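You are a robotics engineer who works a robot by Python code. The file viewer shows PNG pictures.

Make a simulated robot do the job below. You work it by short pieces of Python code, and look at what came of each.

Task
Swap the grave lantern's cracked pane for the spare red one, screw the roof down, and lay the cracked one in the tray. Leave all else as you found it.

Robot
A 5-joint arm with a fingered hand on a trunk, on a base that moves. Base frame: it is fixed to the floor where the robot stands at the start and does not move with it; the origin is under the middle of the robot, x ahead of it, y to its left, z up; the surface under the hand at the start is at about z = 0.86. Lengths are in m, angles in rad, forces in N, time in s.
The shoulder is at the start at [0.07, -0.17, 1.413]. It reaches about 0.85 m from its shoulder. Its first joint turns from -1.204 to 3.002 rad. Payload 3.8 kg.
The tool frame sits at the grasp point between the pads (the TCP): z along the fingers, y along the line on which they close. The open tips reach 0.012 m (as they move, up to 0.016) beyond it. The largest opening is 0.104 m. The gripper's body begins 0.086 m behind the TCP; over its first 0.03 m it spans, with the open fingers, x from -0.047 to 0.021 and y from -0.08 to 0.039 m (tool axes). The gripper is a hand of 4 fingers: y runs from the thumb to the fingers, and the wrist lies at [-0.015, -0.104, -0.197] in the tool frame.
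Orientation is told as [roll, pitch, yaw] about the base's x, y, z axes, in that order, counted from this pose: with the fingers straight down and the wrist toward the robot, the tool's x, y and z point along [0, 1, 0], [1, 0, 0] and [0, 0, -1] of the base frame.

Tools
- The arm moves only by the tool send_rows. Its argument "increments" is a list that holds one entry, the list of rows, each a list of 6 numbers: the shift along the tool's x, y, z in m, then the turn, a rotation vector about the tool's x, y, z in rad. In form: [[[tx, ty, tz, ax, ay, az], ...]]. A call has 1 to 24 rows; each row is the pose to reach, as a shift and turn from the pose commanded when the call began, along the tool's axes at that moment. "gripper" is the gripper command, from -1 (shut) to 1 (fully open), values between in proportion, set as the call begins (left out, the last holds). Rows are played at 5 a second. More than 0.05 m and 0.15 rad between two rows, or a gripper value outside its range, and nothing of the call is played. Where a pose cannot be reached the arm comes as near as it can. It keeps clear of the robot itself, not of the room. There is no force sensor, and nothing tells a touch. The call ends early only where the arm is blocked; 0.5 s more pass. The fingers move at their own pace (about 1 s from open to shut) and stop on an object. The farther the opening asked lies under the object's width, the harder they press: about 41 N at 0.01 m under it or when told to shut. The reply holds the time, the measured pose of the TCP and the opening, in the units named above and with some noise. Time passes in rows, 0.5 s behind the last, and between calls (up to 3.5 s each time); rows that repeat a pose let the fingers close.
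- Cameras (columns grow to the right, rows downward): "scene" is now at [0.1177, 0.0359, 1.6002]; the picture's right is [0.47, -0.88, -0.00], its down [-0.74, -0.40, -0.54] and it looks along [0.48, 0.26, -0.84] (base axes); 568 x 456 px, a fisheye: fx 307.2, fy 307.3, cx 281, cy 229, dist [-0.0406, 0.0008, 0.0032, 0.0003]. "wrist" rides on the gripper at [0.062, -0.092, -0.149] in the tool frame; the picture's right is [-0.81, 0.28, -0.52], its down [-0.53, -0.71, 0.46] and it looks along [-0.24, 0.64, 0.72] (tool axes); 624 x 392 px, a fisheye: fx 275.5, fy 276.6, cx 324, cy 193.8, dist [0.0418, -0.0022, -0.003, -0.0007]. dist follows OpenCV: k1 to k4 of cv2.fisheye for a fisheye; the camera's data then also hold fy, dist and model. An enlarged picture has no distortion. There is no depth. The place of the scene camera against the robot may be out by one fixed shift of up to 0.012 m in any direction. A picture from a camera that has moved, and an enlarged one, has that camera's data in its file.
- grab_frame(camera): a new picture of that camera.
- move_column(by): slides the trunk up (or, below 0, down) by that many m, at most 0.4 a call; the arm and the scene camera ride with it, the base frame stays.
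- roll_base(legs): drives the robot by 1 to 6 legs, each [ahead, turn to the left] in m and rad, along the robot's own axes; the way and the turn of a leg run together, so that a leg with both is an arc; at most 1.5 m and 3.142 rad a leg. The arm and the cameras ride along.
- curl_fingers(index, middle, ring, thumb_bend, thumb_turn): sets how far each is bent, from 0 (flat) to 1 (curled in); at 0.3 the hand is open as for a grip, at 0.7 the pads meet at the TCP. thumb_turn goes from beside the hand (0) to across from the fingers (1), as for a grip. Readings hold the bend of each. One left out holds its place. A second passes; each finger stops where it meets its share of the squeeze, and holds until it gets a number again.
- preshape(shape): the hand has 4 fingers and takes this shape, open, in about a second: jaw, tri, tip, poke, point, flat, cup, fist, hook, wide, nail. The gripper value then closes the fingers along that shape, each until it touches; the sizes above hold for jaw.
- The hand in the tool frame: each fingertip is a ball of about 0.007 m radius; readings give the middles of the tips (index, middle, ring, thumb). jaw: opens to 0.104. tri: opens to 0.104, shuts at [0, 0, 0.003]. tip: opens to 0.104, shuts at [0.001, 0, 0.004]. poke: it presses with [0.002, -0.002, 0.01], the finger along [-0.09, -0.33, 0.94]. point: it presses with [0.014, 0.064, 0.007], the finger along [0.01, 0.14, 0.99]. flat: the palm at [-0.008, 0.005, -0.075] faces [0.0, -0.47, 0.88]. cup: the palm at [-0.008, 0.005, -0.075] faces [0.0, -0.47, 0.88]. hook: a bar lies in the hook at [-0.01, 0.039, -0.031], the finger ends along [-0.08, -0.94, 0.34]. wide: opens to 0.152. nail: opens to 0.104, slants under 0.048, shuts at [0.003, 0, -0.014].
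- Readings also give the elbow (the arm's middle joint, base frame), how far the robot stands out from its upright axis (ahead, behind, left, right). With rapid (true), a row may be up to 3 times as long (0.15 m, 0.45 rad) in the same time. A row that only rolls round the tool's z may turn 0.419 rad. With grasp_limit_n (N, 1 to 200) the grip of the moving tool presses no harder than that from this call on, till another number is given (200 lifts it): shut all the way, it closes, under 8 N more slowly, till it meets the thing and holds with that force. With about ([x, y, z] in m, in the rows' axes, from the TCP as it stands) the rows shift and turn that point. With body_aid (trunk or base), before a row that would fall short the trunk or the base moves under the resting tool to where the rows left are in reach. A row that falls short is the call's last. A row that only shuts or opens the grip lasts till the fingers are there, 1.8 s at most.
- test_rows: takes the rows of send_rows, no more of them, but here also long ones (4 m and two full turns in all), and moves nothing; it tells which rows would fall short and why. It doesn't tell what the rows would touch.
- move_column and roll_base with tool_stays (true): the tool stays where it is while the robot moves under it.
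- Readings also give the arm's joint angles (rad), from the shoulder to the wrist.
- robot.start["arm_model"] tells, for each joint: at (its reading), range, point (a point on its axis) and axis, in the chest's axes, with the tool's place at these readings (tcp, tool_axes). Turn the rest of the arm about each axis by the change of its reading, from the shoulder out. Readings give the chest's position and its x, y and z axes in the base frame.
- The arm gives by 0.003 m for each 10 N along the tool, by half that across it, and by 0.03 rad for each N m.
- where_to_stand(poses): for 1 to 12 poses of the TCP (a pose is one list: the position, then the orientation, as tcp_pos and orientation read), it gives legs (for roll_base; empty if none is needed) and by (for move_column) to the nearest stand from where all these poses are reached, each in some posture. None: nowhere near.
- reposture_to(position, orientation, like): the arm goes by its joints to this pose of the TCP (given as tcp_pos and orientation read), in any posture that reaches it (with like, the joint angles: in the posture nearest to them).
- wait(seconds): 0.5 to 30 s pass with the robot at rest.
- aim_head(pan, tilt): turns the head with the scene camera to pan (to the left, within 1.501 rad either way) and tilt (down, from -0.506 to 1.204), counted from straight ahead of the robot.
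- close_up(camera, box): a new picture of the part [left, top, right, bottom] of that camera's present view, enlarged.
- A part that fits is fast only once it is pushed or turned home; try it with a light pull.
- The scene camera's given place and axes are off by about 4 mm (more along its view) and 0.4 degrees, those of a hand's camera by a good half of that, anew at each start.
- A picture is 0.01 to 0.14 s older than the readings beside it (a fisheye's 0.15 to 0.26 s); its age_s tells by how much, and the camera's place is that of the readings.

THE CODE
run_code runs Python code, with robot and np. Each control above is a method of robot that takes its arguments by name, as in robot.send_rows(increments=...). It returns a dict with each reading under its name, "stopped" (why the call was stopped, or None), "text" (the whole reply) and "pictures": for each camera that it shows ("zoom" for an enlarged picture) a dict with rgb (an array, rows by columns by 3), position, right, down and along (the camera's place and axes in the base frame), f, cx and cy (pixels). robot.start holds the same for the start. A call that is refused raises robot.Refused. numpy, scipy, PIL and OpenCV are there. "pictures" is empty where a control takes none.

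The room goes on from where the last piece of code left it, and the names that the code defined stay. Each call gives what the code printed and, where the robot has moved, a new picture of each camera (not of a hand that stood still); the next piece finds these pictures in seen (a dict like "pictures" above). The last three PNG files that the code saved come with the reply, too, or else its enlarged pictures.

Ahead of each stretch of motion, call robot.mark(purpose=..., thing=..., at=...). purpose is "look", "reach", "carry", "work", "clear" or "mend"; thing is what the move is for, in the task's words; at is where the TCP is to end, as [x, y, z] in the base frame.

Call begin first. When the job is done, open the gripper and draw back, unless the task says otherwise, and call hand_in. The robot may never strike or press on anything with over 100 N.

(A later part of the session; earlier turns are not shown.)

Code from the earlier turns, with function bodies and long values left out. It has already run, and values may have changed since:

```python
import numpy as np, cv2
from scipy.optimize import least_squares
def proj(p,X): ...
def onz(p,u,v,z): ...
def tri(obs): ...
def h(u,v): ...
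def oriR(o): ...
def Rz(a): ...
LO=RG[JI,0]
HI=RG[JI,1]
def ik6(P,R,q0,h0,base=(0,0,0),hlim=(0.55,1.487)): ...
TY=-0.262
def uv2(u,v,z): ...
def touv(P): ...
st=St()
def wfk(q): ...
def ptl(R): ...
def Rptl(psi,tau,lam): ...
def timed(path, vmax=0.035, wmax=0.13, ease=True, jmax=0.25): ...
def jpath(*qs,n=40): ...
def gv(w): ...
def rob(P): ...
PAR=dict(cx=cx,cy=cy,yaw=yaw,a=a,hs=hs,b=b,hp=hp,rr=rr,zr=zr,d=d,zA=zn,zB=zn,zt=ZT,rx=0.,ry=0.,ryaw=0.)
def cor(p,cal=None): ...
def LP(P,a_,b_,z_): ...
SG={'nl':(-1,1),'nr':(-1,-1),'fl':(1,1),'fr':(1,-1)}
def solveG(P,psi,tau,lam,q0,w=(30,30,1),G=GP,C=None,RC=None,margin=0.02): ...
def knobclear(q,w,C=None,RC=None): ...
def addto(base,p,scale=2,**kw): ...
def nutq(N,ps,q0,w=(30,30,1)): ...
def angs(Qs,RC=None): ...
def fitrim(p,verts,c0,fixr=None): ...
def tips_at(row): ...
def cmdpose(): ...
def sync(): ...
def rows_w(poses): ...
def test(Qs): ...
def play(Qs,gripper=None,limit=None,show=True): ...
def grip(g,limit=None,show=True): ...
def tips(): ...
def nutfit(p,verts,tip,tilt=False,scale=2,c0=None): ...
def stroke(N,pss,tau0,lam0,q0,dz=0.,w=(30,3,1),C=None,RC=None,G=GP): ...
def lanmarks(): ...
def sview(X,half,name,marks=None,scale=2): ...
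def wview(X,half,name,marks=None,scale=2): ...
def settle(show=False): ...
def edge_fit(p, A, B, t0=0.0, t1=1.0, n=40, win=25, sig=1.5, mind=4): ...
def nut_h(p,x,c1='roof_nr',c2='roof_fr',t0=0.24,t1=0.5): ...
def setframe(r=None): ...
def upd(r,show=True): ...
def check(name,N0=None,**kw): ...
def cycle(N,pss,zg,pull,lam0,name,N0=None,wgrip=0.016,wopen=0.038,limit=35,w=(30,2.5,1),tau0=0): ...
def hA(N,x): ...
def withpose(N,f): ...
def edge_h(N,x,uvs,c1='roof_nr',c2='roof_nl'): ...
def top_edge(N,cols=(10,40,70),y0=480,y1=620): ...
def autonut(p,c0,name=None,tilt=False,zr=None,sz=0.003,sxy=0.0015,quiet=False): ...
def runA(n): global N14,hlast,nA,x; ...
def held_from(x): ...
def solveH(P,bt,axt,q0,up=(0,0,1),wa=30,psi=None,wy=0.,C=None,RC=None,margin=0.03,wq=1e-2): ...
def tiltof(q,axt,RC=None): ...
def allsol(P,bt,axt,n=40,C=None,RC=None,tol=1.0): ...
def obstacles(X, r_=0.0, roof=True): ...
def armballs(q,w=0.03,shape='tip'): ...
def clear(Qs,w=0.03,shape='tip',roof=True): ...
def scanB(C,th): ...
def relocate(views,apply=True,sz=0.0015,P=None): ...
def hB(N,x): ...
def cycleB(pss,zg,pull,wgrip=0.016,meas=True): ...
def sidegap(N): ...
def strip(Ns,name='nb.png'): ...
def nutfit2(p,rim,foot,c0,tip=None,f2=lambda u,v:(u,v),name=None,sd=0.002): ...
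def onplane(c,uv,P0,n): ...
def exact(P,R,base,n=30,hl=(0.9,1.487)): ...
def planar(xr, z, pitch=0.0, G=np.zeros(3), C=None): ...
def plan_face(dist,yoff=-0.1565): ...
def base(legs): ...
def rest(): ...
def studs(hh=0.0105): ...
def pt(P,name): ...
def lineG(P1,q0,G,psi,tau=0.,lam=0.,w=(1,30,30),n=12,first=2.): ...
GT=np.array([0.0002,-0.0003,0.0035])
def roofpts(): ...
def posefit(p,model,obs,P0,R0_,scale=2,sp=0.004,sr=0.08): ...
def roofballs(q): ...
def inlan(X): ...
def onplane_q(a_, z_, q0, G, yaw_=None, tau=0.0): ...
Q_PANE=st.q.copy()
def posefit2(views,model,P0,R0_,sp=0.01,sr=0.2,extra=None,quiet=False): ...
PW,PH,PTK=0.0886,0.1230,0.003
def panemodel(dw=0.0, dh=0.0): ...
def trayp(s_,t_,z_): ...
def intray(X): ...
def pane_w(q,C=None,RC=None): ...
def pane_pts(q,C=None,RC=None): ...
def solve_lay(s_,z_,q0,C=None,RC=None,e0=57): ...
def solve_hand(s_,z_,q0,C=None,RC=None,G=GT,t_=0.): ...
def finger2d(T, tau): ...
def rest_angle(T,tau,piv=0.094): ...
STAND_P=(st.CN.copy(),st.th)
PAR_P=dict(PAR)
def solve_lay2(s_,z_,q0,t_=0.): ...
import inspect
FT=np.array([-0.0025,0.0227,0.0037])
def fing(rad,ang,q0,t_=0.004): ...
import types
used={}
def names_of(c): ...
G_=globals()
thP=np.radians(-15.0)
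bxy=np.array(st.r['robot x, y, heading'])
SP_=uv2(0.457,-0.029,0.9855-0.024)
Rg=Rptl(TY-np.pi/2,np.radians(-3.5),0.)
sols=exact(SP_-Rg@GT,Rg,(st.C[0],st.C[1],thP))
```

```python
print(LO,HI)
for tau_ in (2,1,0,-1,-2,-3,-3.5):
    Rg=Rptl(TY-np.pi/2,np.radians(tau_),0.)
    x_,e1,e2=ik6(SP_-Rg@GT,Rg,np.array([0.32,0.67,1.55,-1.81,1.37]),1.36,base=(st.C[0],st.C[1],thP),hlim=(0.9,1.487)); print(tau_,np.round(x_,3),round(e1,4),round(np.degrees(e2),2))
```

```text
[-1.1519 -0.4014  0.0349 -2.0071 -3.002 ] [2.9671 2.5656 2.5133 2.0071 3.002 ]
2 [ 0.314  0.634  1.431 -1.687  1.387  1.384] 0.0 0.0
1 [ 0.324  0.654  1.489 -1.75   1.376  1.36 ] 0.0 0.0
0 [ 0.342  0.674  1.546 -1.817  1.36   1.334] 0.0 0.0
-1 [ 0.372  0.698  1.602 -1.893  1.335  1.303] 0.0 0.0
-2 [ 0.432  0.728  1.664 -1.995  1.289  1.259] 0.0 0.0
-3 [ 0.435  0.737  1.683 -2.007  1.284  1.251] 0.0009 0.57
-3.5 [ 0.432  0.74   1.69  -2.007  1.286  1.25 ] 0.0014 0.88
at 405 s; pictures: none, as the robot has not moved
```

```python
qK=np.array([0.342,0.674,1.546,-1.817,1.36])
qU=solve_hand(-0.035,1.02,st.q,G=FT,t_=0.0); print(np.round(qU,3),np.round(np.degrees(ptl(wfk(qU)[1])),1))
qU=np.array([0.15,0.12,1.80,-1.85,2.15]); print(intray(wfk(qU)[0]))
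path=jpath(st.q,qU,qK); Qs=timed(path,0.045,0.14); print(len(Qs),test(Qs[:24]))
for q in Qs: print(np.round(touv(wfk(q)[0]),3),clear([q],0.031,'tri',False))
C_,RC_=st.C.copy(),st.RC.copy()
for th_ in np.linspace(st.th,thP,10):
    st.RC=Rz(th_); print(round(np.degrees(th_)),np.round(touv(wfk(qK)[0]),3),clear([qK],0.031,'tri',False))
st.C,st.RC=C_,RC_
```

```text
[ 0.075  0.081  2.008 -1.977  2.406] [-109.1   38.     9.5]
[-0.0109 -0.037   1.0064]
11 every row is in reach
[0.455 0.603 0.944] {'lantern': 0.136, 'rack': 0.397, 'card': 0.481, 'table': 0.061}
[0.471 0.609 0.983] {'lantern': 0.142, 'rack': 0.393, 'card': 0.478, 'table': 0.099}
[0.493 0.604 1.011] {'lantern': 0.137, 'rack': 0.383, 'card': 0.467, 'table': 0.127}
[0.521 0.587 1.027] {'lantern': 0.125, 'rack': 0.368, 'card': 0.451, 'table': 0.143}
[0.549 0.562 1.041] {'lantern': 0.106, 'rack': 0.352, 'card': 0.451, 'table': 0.158}
[0.577 0.532 1.054] {'lantern': 0.089, 'rack': 0.337, 'card': 9.0, 'table': 0.173}
[0.602 0.5   1.066] {'lantern': 0.087, 'rack': 0.324, 'card': 0.169, 'table': 0.187}
[0.624 0.465 1.077] {'lantern': 0.088, 'rack': 0.315, 'card': 0.143, 'table': 0.201}
[0.644 0.429 1.088] {'lantern': 0.101, 'rack': 0.309, 'card': 0.127, 'table': 0.215}
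[0.661 0.392 1.1  ] {'lantern': 0.12, 'rack': 0.305, 'card': 0.114, 'table': 0.228}
[0.668 0.373 1.106] {'lantern': 0.127, 'rack': 0.304, 'card': 0.108, 'table': 0.235}
23 [0.669 0.374 1.106] {'lantern': 0.127, 'rack': 0.304, 'card': 0.108, 'table': 0.235}
19 [0.659 0.323 1.106] {'lantern': 0.119, 'rack': 0.287, 'card': 0.111, 'table': 0.235}
15 [0.646 0.273 1.106] {'lantern': 0.11, 'rack': 0.261, 'card': 0.118, 'table': 0.235}
10 [0.629 0.225 1.106] {'lantern': 0.1, 'rack': 0.217, 'card': 0.129, 'table': 0.235}
6 [0.608 0.177 1.106] {'lantern': 0.106, 'rack': 0.176, 'card': 0.142, 'table': 0.235}
2 [0.584 0.132 1.106] {'lantern': 0.13, 'rack': 0.139, 'card': 0.159, 'table': 0.235}
-2 [0.557 0.088 1.106] {'lantern': 0.164, 'rack': 0.114, 'card': 0.18, 'table': 0.235}
-7 [0.526 0.047 1.106] {'lantern': 0.201, 'rack': 0.105, 'card': 0.203, 'table': 0.235}
-11 [0.493 0.008 1.106] {'lantern': 0.237, 'rack': 0.103, 'card': 0.229, 'table': 0.235}
-15 [ 0.457 -0.029  1.106] {'lantern': 0.261, 'rack': 0.103, 'card': 0.257, 'table': 0.235}
at 405 s; pictures: scene, wrist
```

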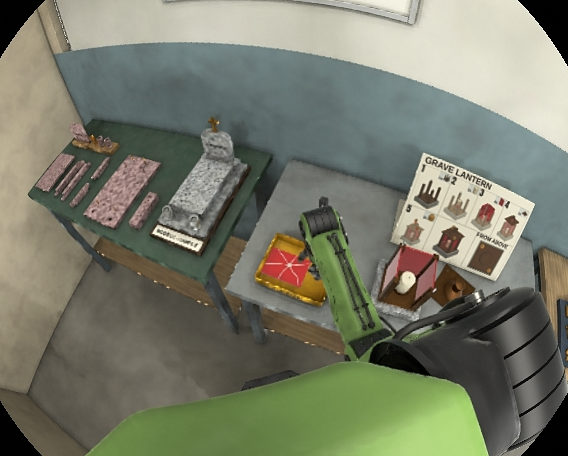

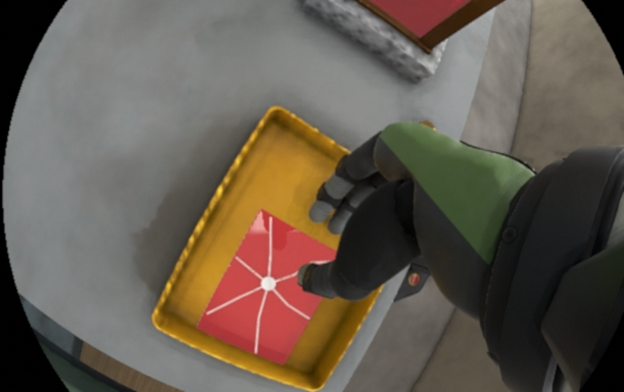

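```python
robot.mark(purpose='reach',thing='spare red pane',at=[float(v) for v in SP_])
play(Qs)
r=base([(0,thP-st.th)]); rest()
V32=sview(LP(PAR,0,0,0.97),50,'s.png',lanmarks()+[pt(PAR,'sA'),pt(PAR,'sB')])
V33=sview(uv2(0.457,0,0.93),45,'s2.png'); W33=wview(uv2(0.457,-0.01,0.96),90,'w.png')
```

```text
t 407.8 None | tcp [0.7414 0.1876 1.1057] meas-cmd [-1.   0.1 -0.1] [ 0.004  0.003 -0.003] w 0.0316 ptl [-67.2   0.3  -0.1] flex [-0.1 -0.1  0. ]
t 410.6 None | tcp [ 0.4286 -0.1474  1.1047] meas-cmd [ 0.3  0.2 -1.3] [0.    0.001 0.   ] w 0.0316 ptl [-105.7    0.2   -0.1] flex [0. 0. 0.]
base uv [-0.0211  0.4791  1.4751] heading -15.449586226812935
at 411 s; pictures: scene, wrist, s.png, s2.png, w.png
```

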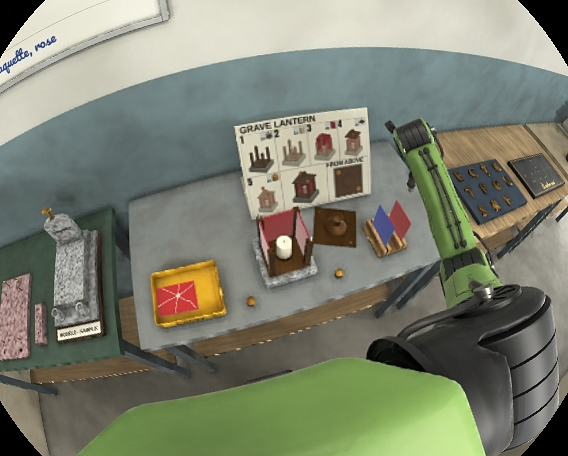

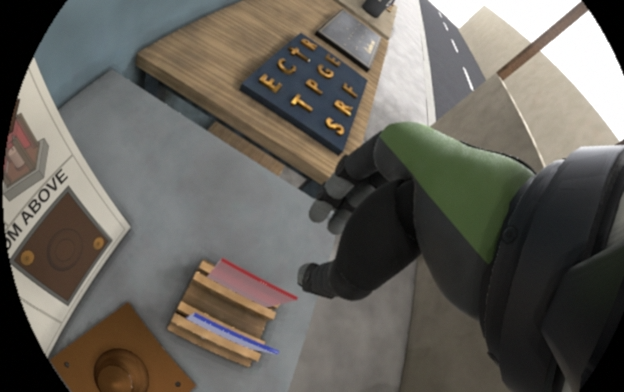

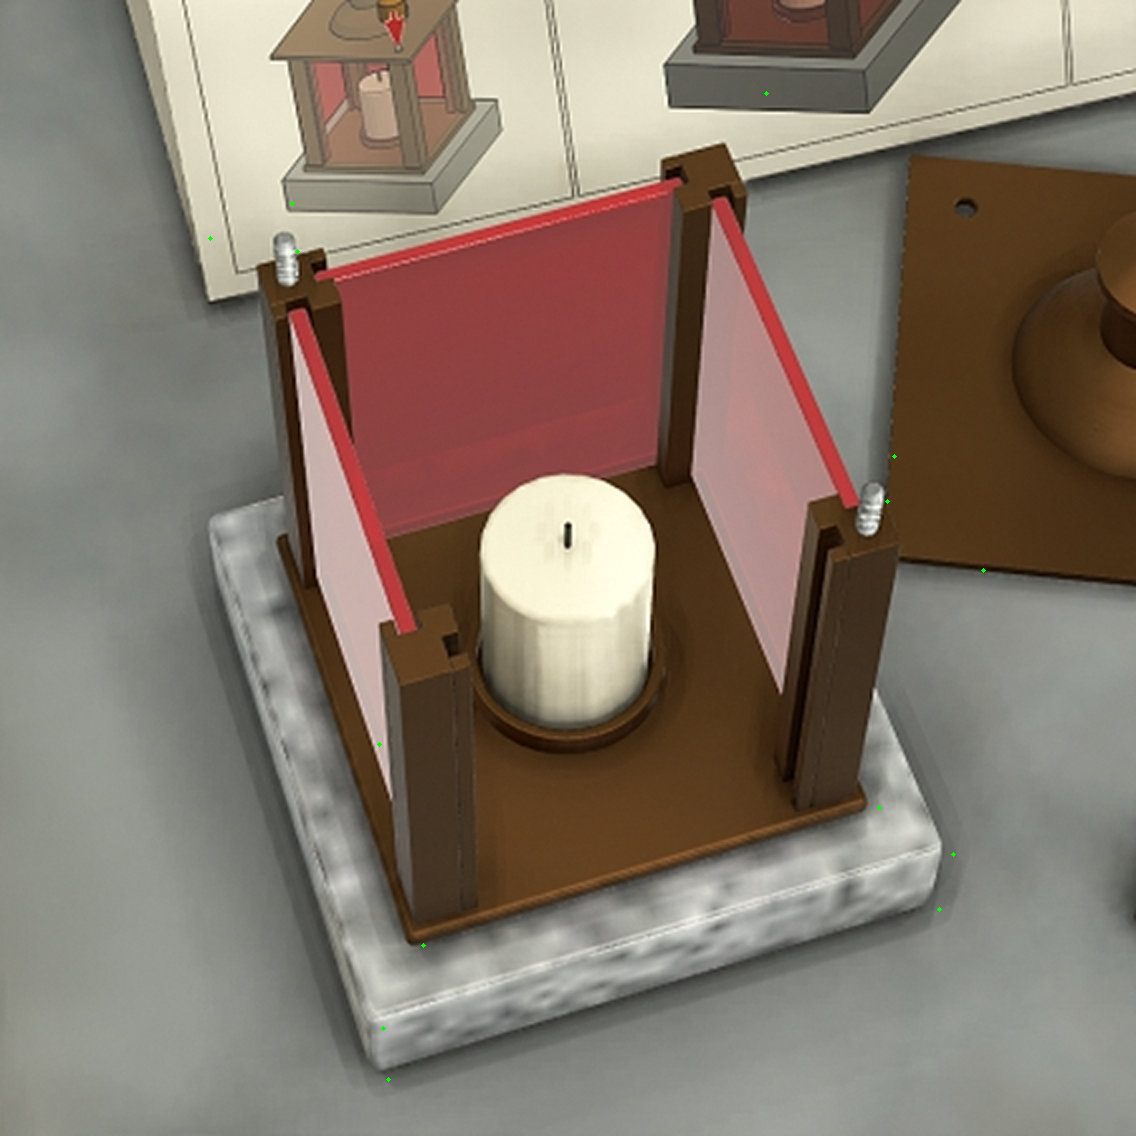

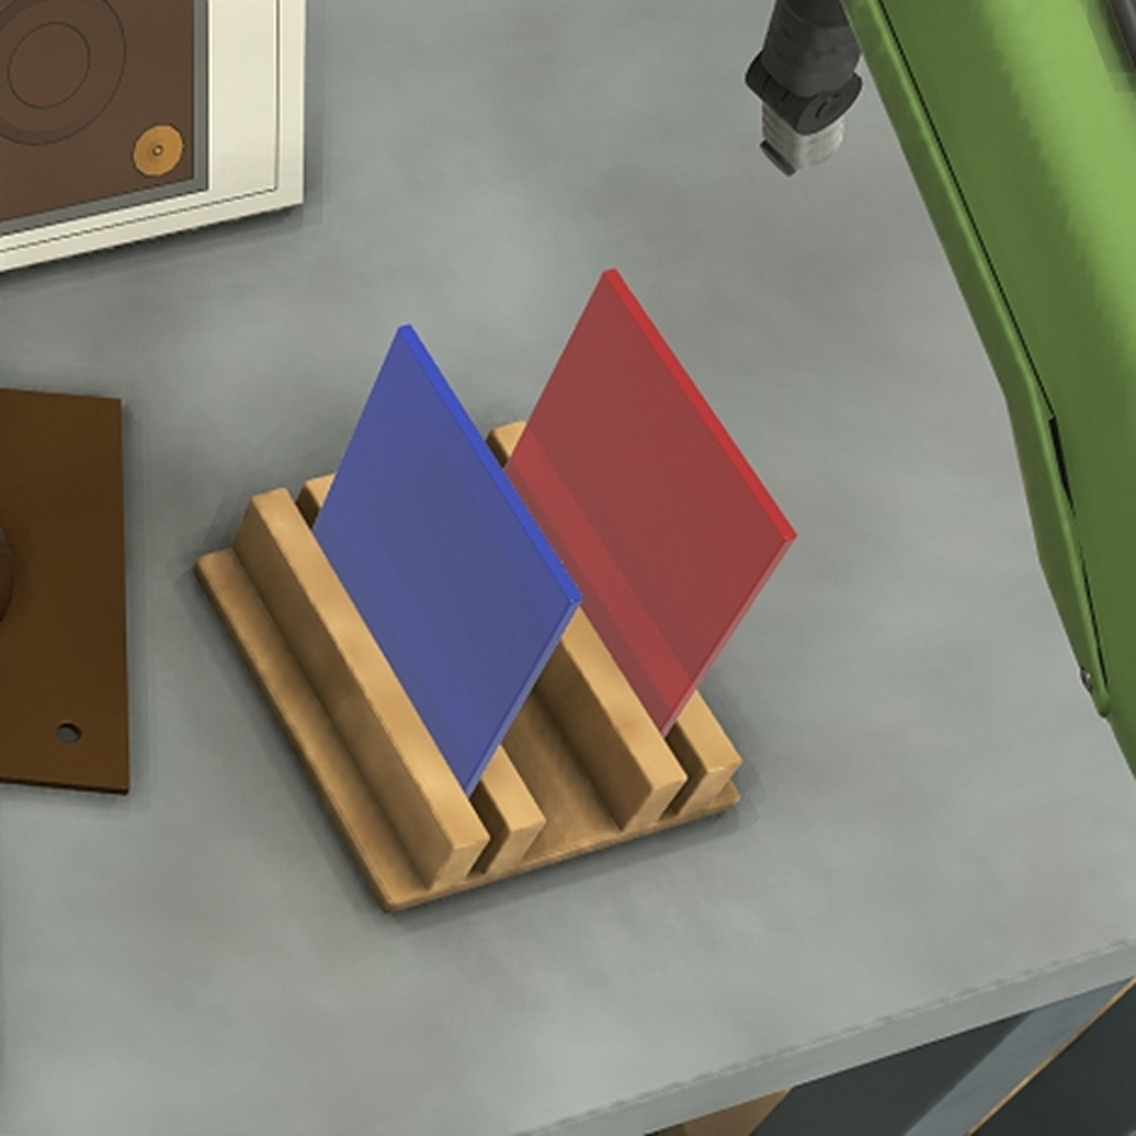

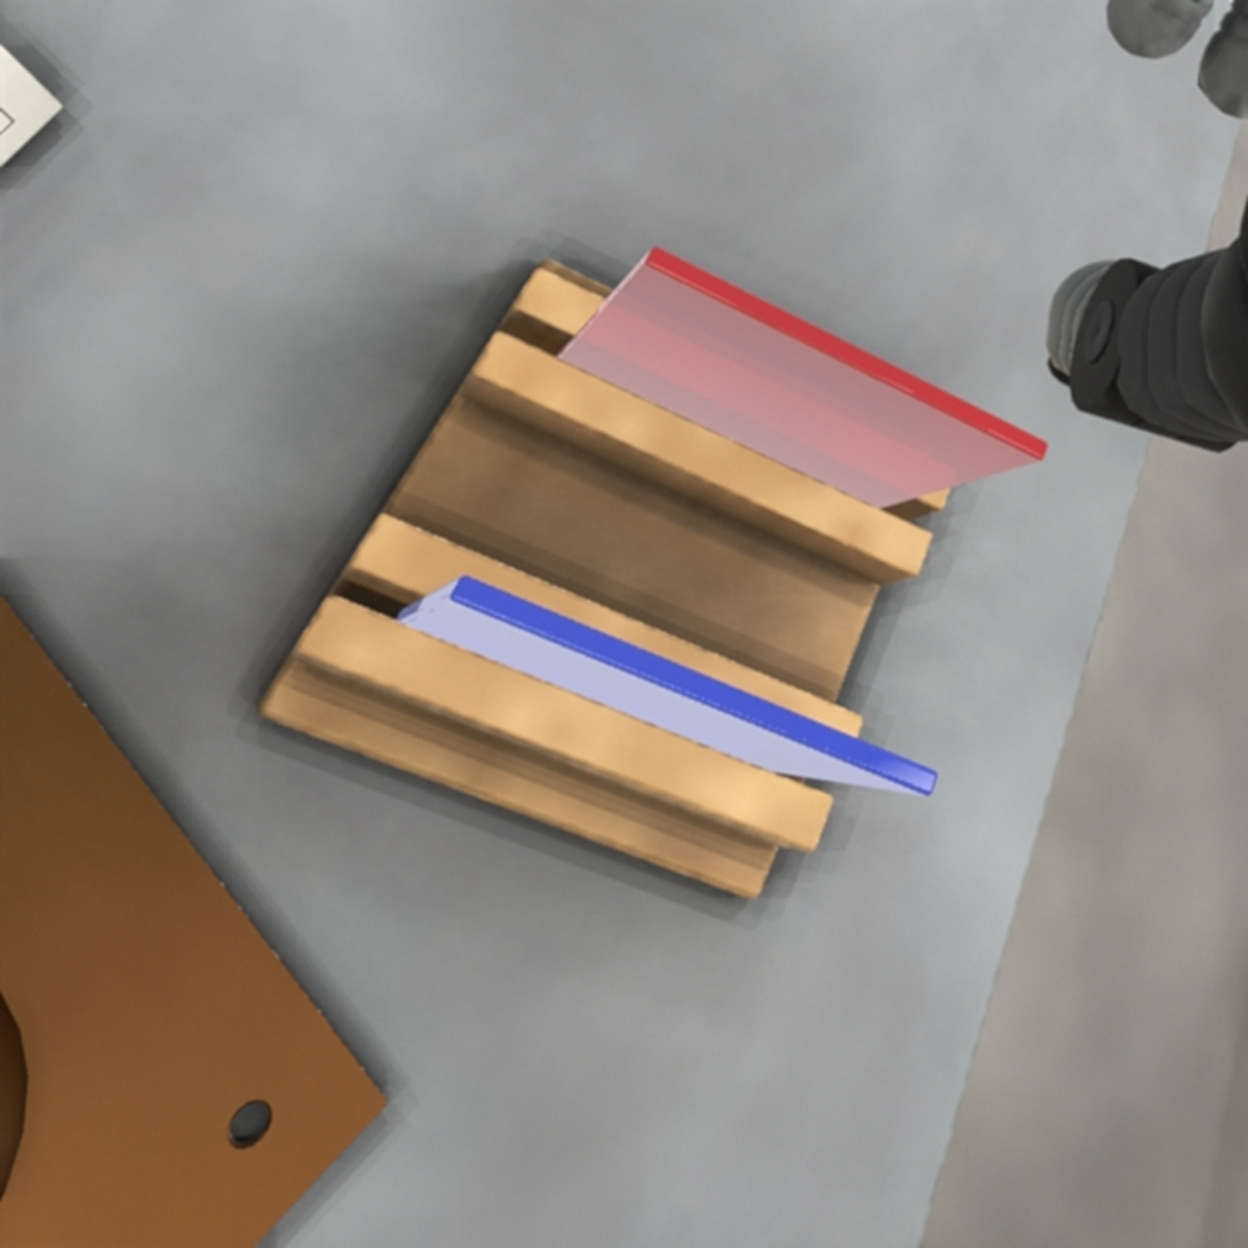

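```python
relocate([(V32,2,dict(sB=(285,240),sA=(872,490),plate_nl=(412,936),plate_nr=(866,799),stone_nl=(371,1018),stone_nr=(942,845)))])
print(PAR['cx'],PAR['cy'],np.degrees(PAR['yaw']),PAR['zr'])
Rp=Rz(TY-np.pi/2); Pp=uv2(0.457,-0.029,0.9855)
for n,v in panemodel().items(): print(n,np.round(np.array(proj(cor(V33),Pp+Rp@np.array(v)))*2),np.round(np.array(proj(cor(W33),Pp+Rp@np.array(v)))*2))
Z1=sview(LP(PAR,-0.05,0.05,1.027),12,'s.png'); Z2=sview(LP(PAR,-0.05,-0.05,1.027),12,'s2.png')
print(Z1['f'],V32['f'])
```

```text
shift mm [3.4 1.2 0.7] yaw -0.0011 res [-0.   0.4  0.5  0.3 -0.5 -0.5  0.4 -0.4  0.2  0.2 -0.6  0.1]
0.550911633045183 0.19205067688087757 -14.469658535390755 1.031132297635075
tl [608. 276.] [626. 252.]
tr [788. 544.] [1022.  453.]
bl [469. 531.] [520. 381.]
br [622. 782.] [827. 525.]
tlb [618. 273.] [634. 238.]
trb [799. 541.] [1027.  439.]
blb [478. 529.] [527. 370.]
brb [631. 779.] [832. 514.]
2118.9 1697.4
at 411 s; pictures: s.png, s2.png
```

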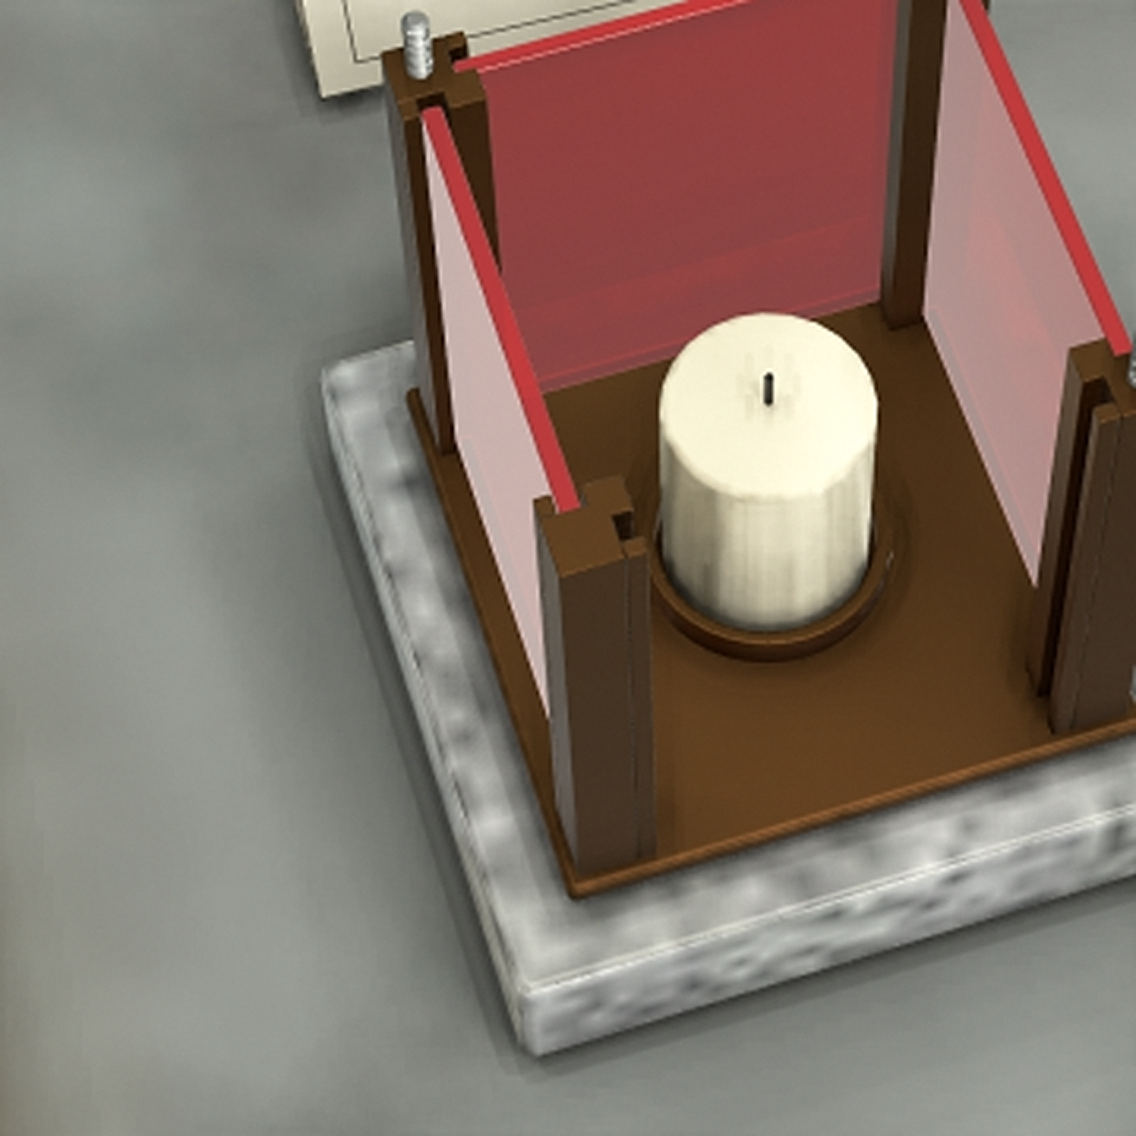

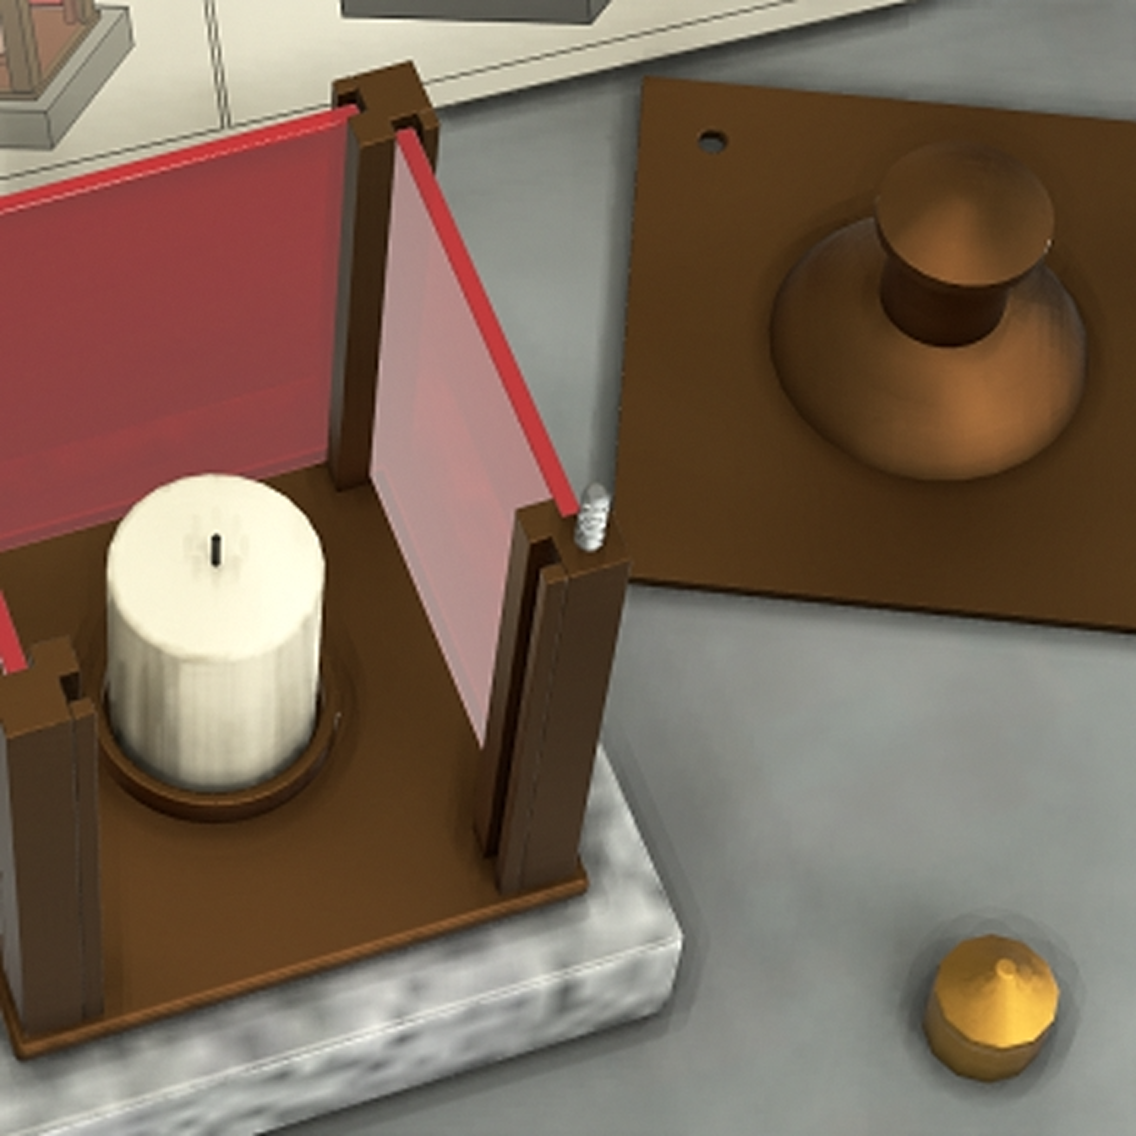

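```python
def panemodel3(dw=0.,h1=0.,h2=0.,h3=0.,h4=0.):
    m=panemodel(dw); w_=(PW+dw)/2; t_=PTK/2
    m.update(e1=(-t_,-w_,-0.095+h1),e2=(-t_,w_,-0.095+h2),e3=(-t_,-w_,-0.095+h3),e4=(-t_,w_,-0.095+h4)); return m
P1,R1,ex=posefit2([(V33,2,dict(tl=(604,272),tlb=(615,269),tr=(787,540),trb=(797,536),e1=(659,728),e4=(504,468))),(W33,2,dict(tl=(646,263),tlb=(654,247),tr=(1041,460),trb=(1047,445),e2=(563,356),e3=(887,506)))],panemodel3,Pp,Rp,extra=[0.001,.02,.02,.02,.02])
print(touv(P1),np.round(R1,3)); PS_,RS_=P1,R1
qpl=onplane_q(-0.0511,1.13,Q_PANE,GT); p_,R_=wfk(qpl); print(np.round(qpl,3),inlan(p_+R_@GT))
qpl=onplane_q(-0.0511,1.13,Q_PANE,GT,yaw_=st.th); p_,R_=wfk(qpl); print(np.round(qpl,3),inlan(p_+R_@GT))
qpl=onplane_q(-0.0511,1.0,Q_PANE,GT); p_,R_=wfk(qpl); print(np.round(qpl,3),inlan(p_+R_@GT))
qpl=onplane_q(-0.0511,1.0,Q_PANE,GT,yaw_=st.th); p_,R_=wfk(qpl); print(np.round(qpl,3),inlan(p_+R_@GT))
```

```text
shift mm [-2.8 -2.3  6.5] turn deg [ 0.57 -0.73  0.66] extra [-1.8 -0.9 14.8 12.7  3.2] res [ 8.9  0.4  8.1  0.5  5.9 -1.9  6.6 -1.1  0.4  0.2  1.7  0.9 -4.7  3.5 -4.3  4.9 -3.7  2.3 -4.8  2.6 -3.3 -3.1  0.9  2.8] sd [0.1 0.1 0.2] [0.16 0.11 0.1 ]
[ 0.4547 -0.0262  0.992 ] [[-0.248  0.969 -0.006]
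 [-0.969 -0.248  0.015]
 [ 0.013  0.01   1.   ]]
[ 0.111 -0.012  2.292 -1.757 -0.02 ] [-0.0511 -0.0022  1.13  ]
[ 0.111 -0.     2.293 -1.758  0.   ] [-0.0511 -0.006   1.13  ]
[-0.079 -0.014  1.989 -1.264 -0.023] [-0.0511 -0.0008  1.    ]
[-0.08  -0.     1.99  -1.264 -0.   ] [-0.0511 -0.0061  1.    ]
at 411 s; pictures: none, as the robot has not moved
```

```python
def levelfit(views,P0,yaw0,zfix=None):
    def f(x):
        R=Rz(yaw0+x[3]); M=panemodel(); o=[]
        for p,scale,obs in views:
            c=cor(p); o+=[(proj(c,P0+x[:3]+R@np.array(M[n],float))-np.array([(uv[0]+.5)/scale-.5,(uv[1]+.5)/scale-.5]))/.5 for n,uv in obs.items()]
        if zfix is not None: o.append([(P0[2]+x[2]-zfix)/1e-4])
        return np.concatenate(o)
    s=least_squares(f,np.zeros(4),x_scale=1e-3); print(np.round(touv(P0+s.x[:3]),4),'yaw',round(np.degrees(yaw0+s.x[3]),2),np.round(s.fun,1)); return P0+s.x[:3],yaw0+s.x[3]
ov=(V33,2,dict(tl=(604,272),tlb=(615,269),tr=(787,540),trb=(797,536))); ow=(W33,2,dict(tl=(646,263),tlb=(654,247),tr=(1041,460),trb=(1047,445)))
for vv in ([ov],[ow]):
    levelfit(vv,Pp,TY-np.pi/2); levelfit(vv,Pp,TY-np.pi/2,0.9865)
print(st.qm-st.q, st.P-st.Pc, st.P-wfk(st.q)[0])
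c=cor(W33); 
for f_ in st.r['fingertips']: print(np.array(proj(c,st.P+st.R@np.array(f_)))*2)
```

```text
[ 0.4577 -0.0278  0.9873] yaw -104.55 [ 0.4 -0.1 -0.5  0.1 -0.3 -0.5  0.3  0.5]
[ 0.4581 -0.0283  0.9865] yaw -104.53 [ 0.5  0.1 -0.4  0.3 -0.3 -0.6  0.2  0.3  0. ]
[ 0.4532 -0.0288  0.9872] yaw -104.69 [-0.1 -1.   0.1  1.   0.6 -0.4 -0.6  0.4]
[ 0.453  -0.029   0.9865] yaw -104.7 [ 0.3 -0.7  0.5  1.2  0.1 -0.6 -1.1  0.2  0.2]
[-0.003 -0.002  0.009 -0.01   0.005] [ 0.0003  0.0002 -0.0013] [-0.0001  0.0016 -0.0011]
[1146.7835    4.2473]
[1247.3323   71.3073]
[1601.6106  163.0985]
[1105.9571  317.9453]
at 411 s; pictures: none, as the robot has not moved
```

```python
SP_=uv2(0.4530,-0.0288,0.9868-0.024); Rg=Rptl(np.radians(-104.7),np.radians(0.),0.)
x_,e1,e2=ik6(SP_-Rg@GT,Rg,qK,1.34,base=(st.C[0],st.C[1],st.th),hlim=(0.9,1.487)); print(np.round(x_,4),e1,e2)
qK2=x_[:5]; hK=x_[5]
C_=st.C.copy()
for hh in (1.475,1.40,hK):
    st.C=np.array([C_[0],C_[1],hh]); print(hh,clear([qK2],0.031,'tri',False),np.round(touv(wfk(qK2)[0]),4))
X,r_=armballs(qK2,0.031,'tri'); U=np.array([touv(x) for x in X])
for nm,v_ in (('red',-0.0288),('blue',0.031)):
    dd=np.c_[np.abs(U[:,0]-0.455)-0.0443,np.abs(U[:,1]-v_)-0.0015,U[:,2]-0.987]; print(nm,(np.linalg.norm(np.maximum(dd,0),axis=1)-r_).min())
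st.C=C_
Qs=timed(jpath(st.q,qK2),0.01,0.05); print(len(Qs),test(Qs))
```

```text
[ 0.3377  0.6719  1.5634 -1.8235  1.3526  1.3338] 7.741720367922283e-09 5.284089535712128e-08
1.475 {'lantern': 0.264, 'rack': 0.104, 'card': 0.261, 'table': 0.236} [ 0.4528 -0.0291  1.1074]
1.4 {'lantern': 0.209, 'rack': 0.029, 'card': 0.226, 'table': 0.161} [ 0.4528 -0.0291  1.0324]
1.3337786885491658 {'lantern': 0.171, 'rack': -0.036, 'card': 0.194, 'table': 0.095} [ 0.4528 -0.0291  0.9662]
red 0.012748241347727174
blue 0.016187156806727186
1 every row is in reach
at 411 s; pictures: scene, wrist
```

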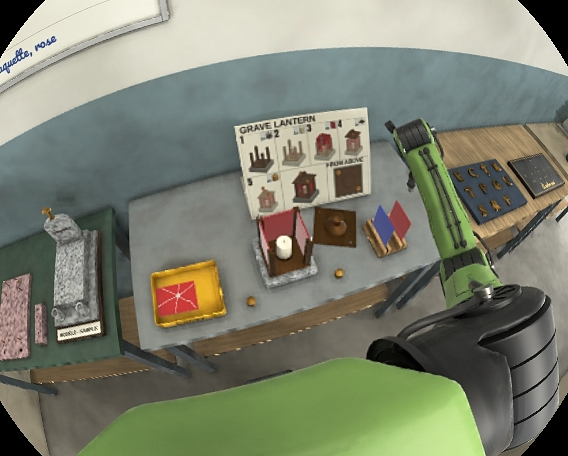

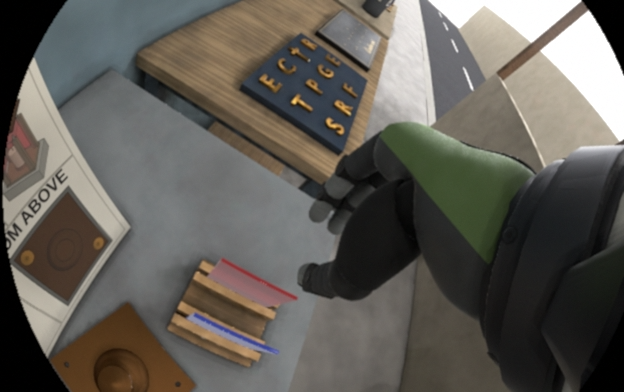

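```python
play(Qs)
r=robot.move_column(by=float(hK-st.C[2])); upd(r,False); rest()
Pp=uv2(0.4545,-0.0288,0.9868); Rp=Rz(np.radians(-104.7)); mk=[Pp+Rp@np.array(v) for v in panemodel().values()]
V34=sview(uv2(0.457,-0.02,0.95),45,'s.png',mk); W34=wview(uv2(0.455,-0.029,0.95),120,'w.png',mk); print(st.r['fingertips'],np.round(st.qm-st.q,3))
```

```text
t 411.2 None | tcp [ 0.4308 -0.1443  1.1084] meas-cmd [1.  1.  0.9] [ 0.003  0.002 -0.001] w 0.0316 ptl [-104.7    0.1   -0.2] flex [-0.1  0.1  0. ]
t 413.9 None | tcp [ 0.4313 -0.1448  0.9652] meas-cmd [ 1.6  0.2 -0.9] [ 0.002  0.002 -0.001] w 0.0316 ptl [-104.7    0.1   -0.1] flex [0. 0. 0.]
base uv [-0.0207  0.4787  1.3363] heading -15.449586226812935
[[0.0095, 0.0234, 0.004], [-0.009, 0.0226, 0.0036], [-0.025, -0.007, -0.055], [-0.0003, -0.0227, 0.0032]] [-0.005 -0.002  0.003 -0.001  0.001]
at 414 s; pictures: scene, wrist, s.png, w.png
```

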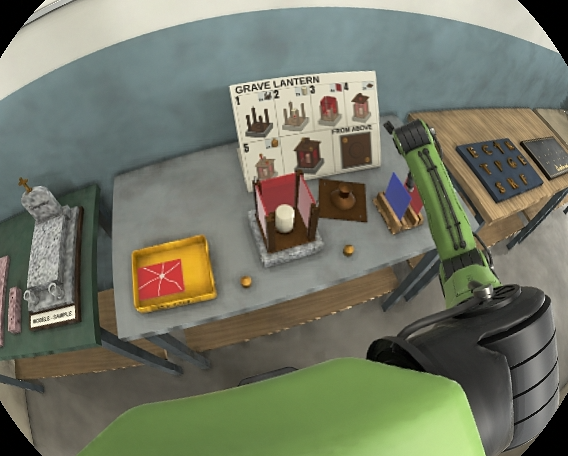

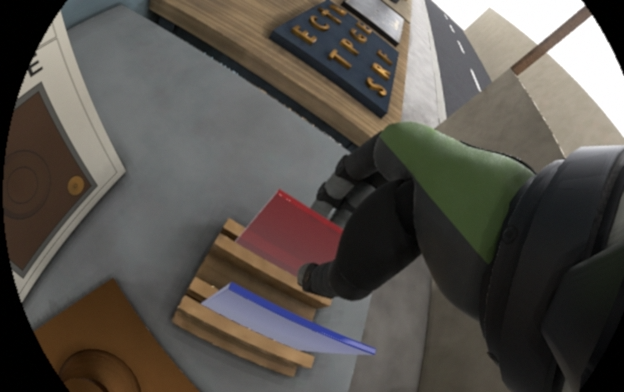

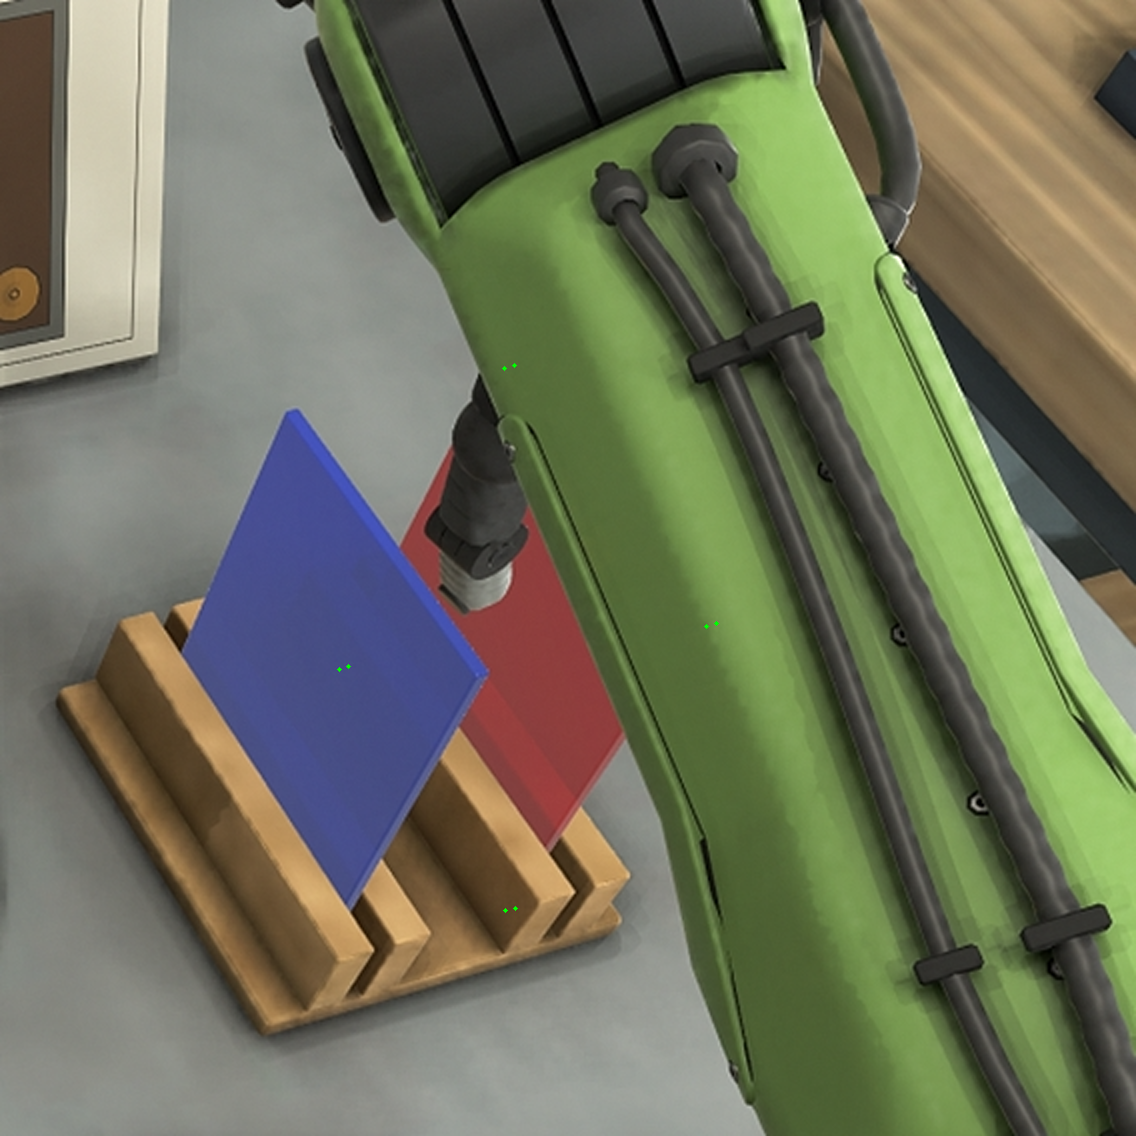

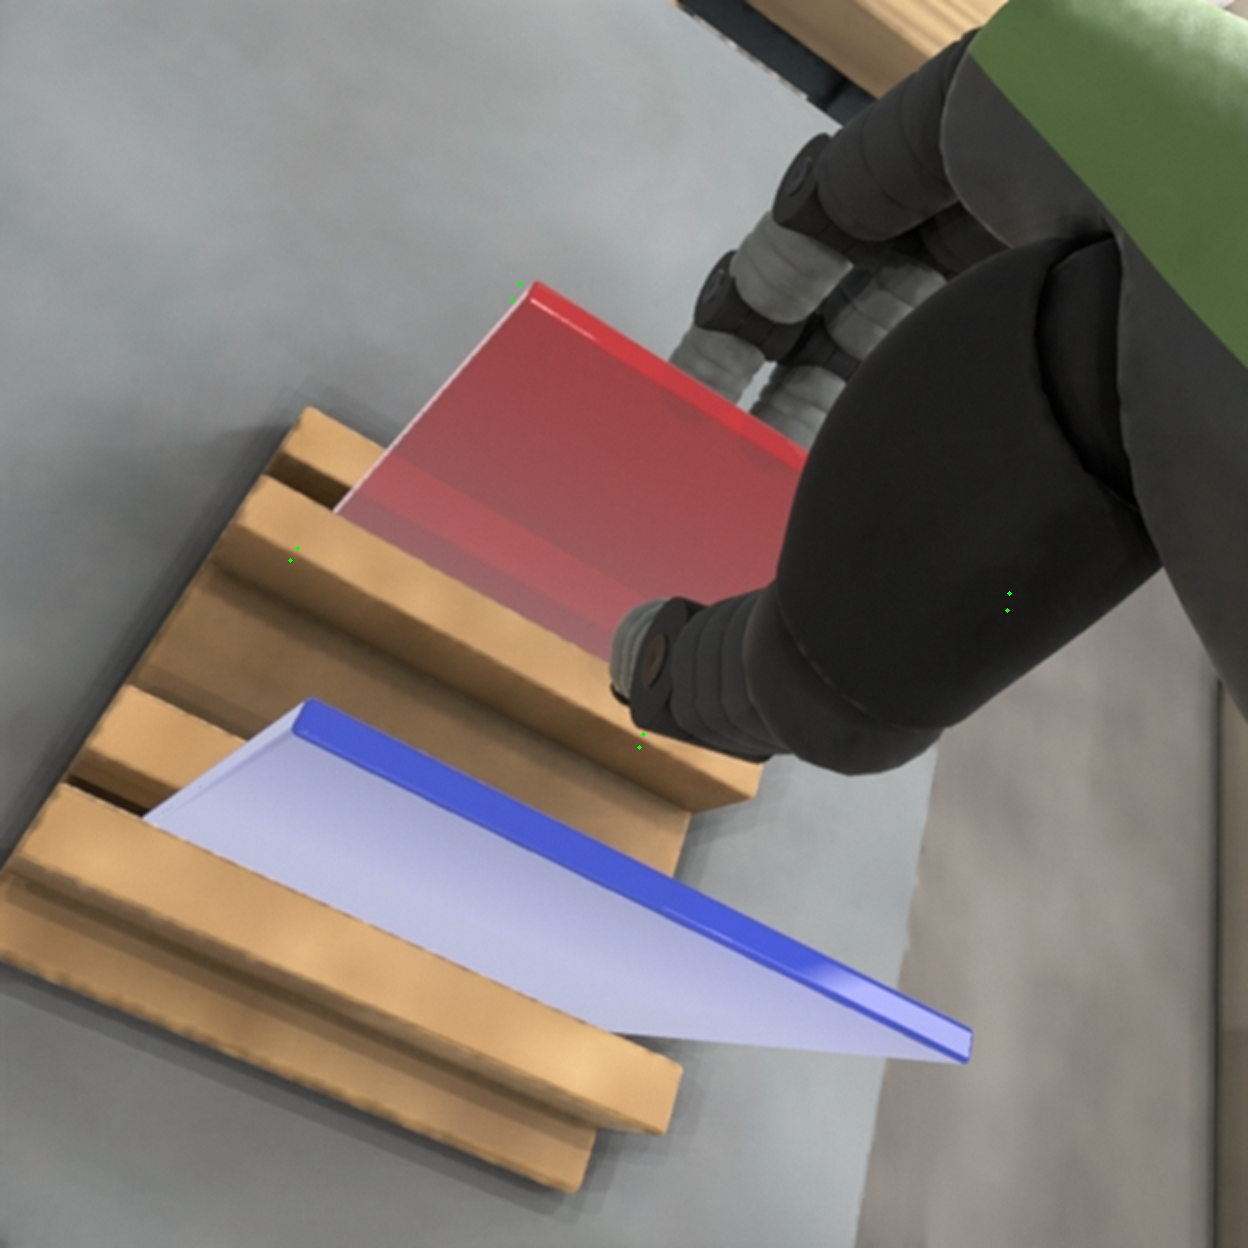

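```python
c=cor(W34); Pt=np.array(W34['rd']['tcp_pos']); Rt=oriR(W34['rd']['orientation'])
for z_ in (0.986,0.987,0.988):
    a_=onz(c,h(527,299),z_) if len(inspect.signature(onz).parameters)==3 else onz(c,*h(527,299),z_)
    b_=onz(c,h(536,281),z_) if len(inspect.signature(onz).parameters)==3 else onz(c,*h(536,281),z_)
    print(z_,np.round(touv(a_),4),np.round(touv(b_),4),'tool',np.round(Rt.T@((a_+b_)/2-Pt)*1000,1))
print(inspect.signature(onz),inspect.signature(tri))
X=tri([(cor(W33),h(650,255)),(c,h(531.5,290))]) if len(inspect.signature(tri).parameters)==1 else None; print(X)
```

```text
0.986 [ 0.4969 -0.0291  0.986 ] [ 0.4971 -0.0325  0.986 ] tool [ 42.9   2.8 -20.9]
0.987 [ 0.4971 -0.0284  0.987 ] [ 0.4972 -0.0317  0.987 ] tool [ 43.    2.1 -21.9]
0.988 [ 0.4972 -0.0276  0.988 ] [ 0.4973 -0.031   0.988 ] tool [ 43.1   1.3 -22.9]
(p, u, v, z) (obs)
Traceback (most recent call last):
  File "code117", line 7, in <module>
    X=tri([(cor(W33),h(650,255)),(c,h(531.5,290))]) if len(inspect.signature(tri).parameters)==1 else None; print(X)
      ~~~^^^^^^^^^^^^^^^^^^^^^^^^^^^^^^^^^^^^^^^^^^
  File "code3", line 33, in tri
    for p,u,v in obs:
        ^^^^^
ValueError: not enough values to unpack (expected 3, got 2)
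at 414 s; pictures: none, as the robot has not moved
```

```python
p_,R_=wfk(st.q); Gw=p_+R_@(GT+np.array([-0.0025,0.0021,0]))
qK3=solveG(Gw,np.radians(-104.7),0.,0.,st.q,w=(30,10,30),G=GT); print(np.round(qK3-st.q,4),np.degrees(ptl(wfk(qK3)[1])),(wfk(qK3)[0]-p_)*1000)
play([qK3],gripper=gv(0.014),limit=7)
grip(-1,7); settle(True); print(st.r['fingertips'],st.r['gripper_width'])
W35=wview(uv2(0.455,-0.029,0.95),120,'w.png')
```

```text
[-0.0094  0.0063  0.0068  0.0016  0.004 ] [-104.7158   -0.429    -0.0254] [-2.9427 -1.3715  0.0019]
t 415.3 None | tcp [ 0.4294 -0.1469  0.9688] meas-cmd [2.2 0.3 0. ] [-0.004 -0.005  0.001] w 0.012 ptl [-104.7   -0.6    0.3] flex [ 0.1 -0.1  0. ]
t 416.2 None | tcp [ 0.4292 -0.1469  0.9689] meas-cmd [2.  0.3 0.1] [-0.004 -0.005  0.001] w 0.0 ptl [-104.7   -0.6    0.3] flex [0.1 0.  0. ]
t 416.7 None | tcp [ 0.4292 -0.147   0.9686] meas-cmd [ 2.   0.2 -0.2] [-0.004 -0.005  0.001] w 0.0 ptl [-104.7   -0.6    0.3] flex [ 0.1 -0.2  0. ]
[[0.0084, 0.0062, 0.004], [-0.0079, 0.0062, 0.0043], [-0.0247, -0.0075, -0.0617], [0.0, -0.0086, 0.0036]] 0.0
at 417 s; pictures: scene, wrist, w.png
```

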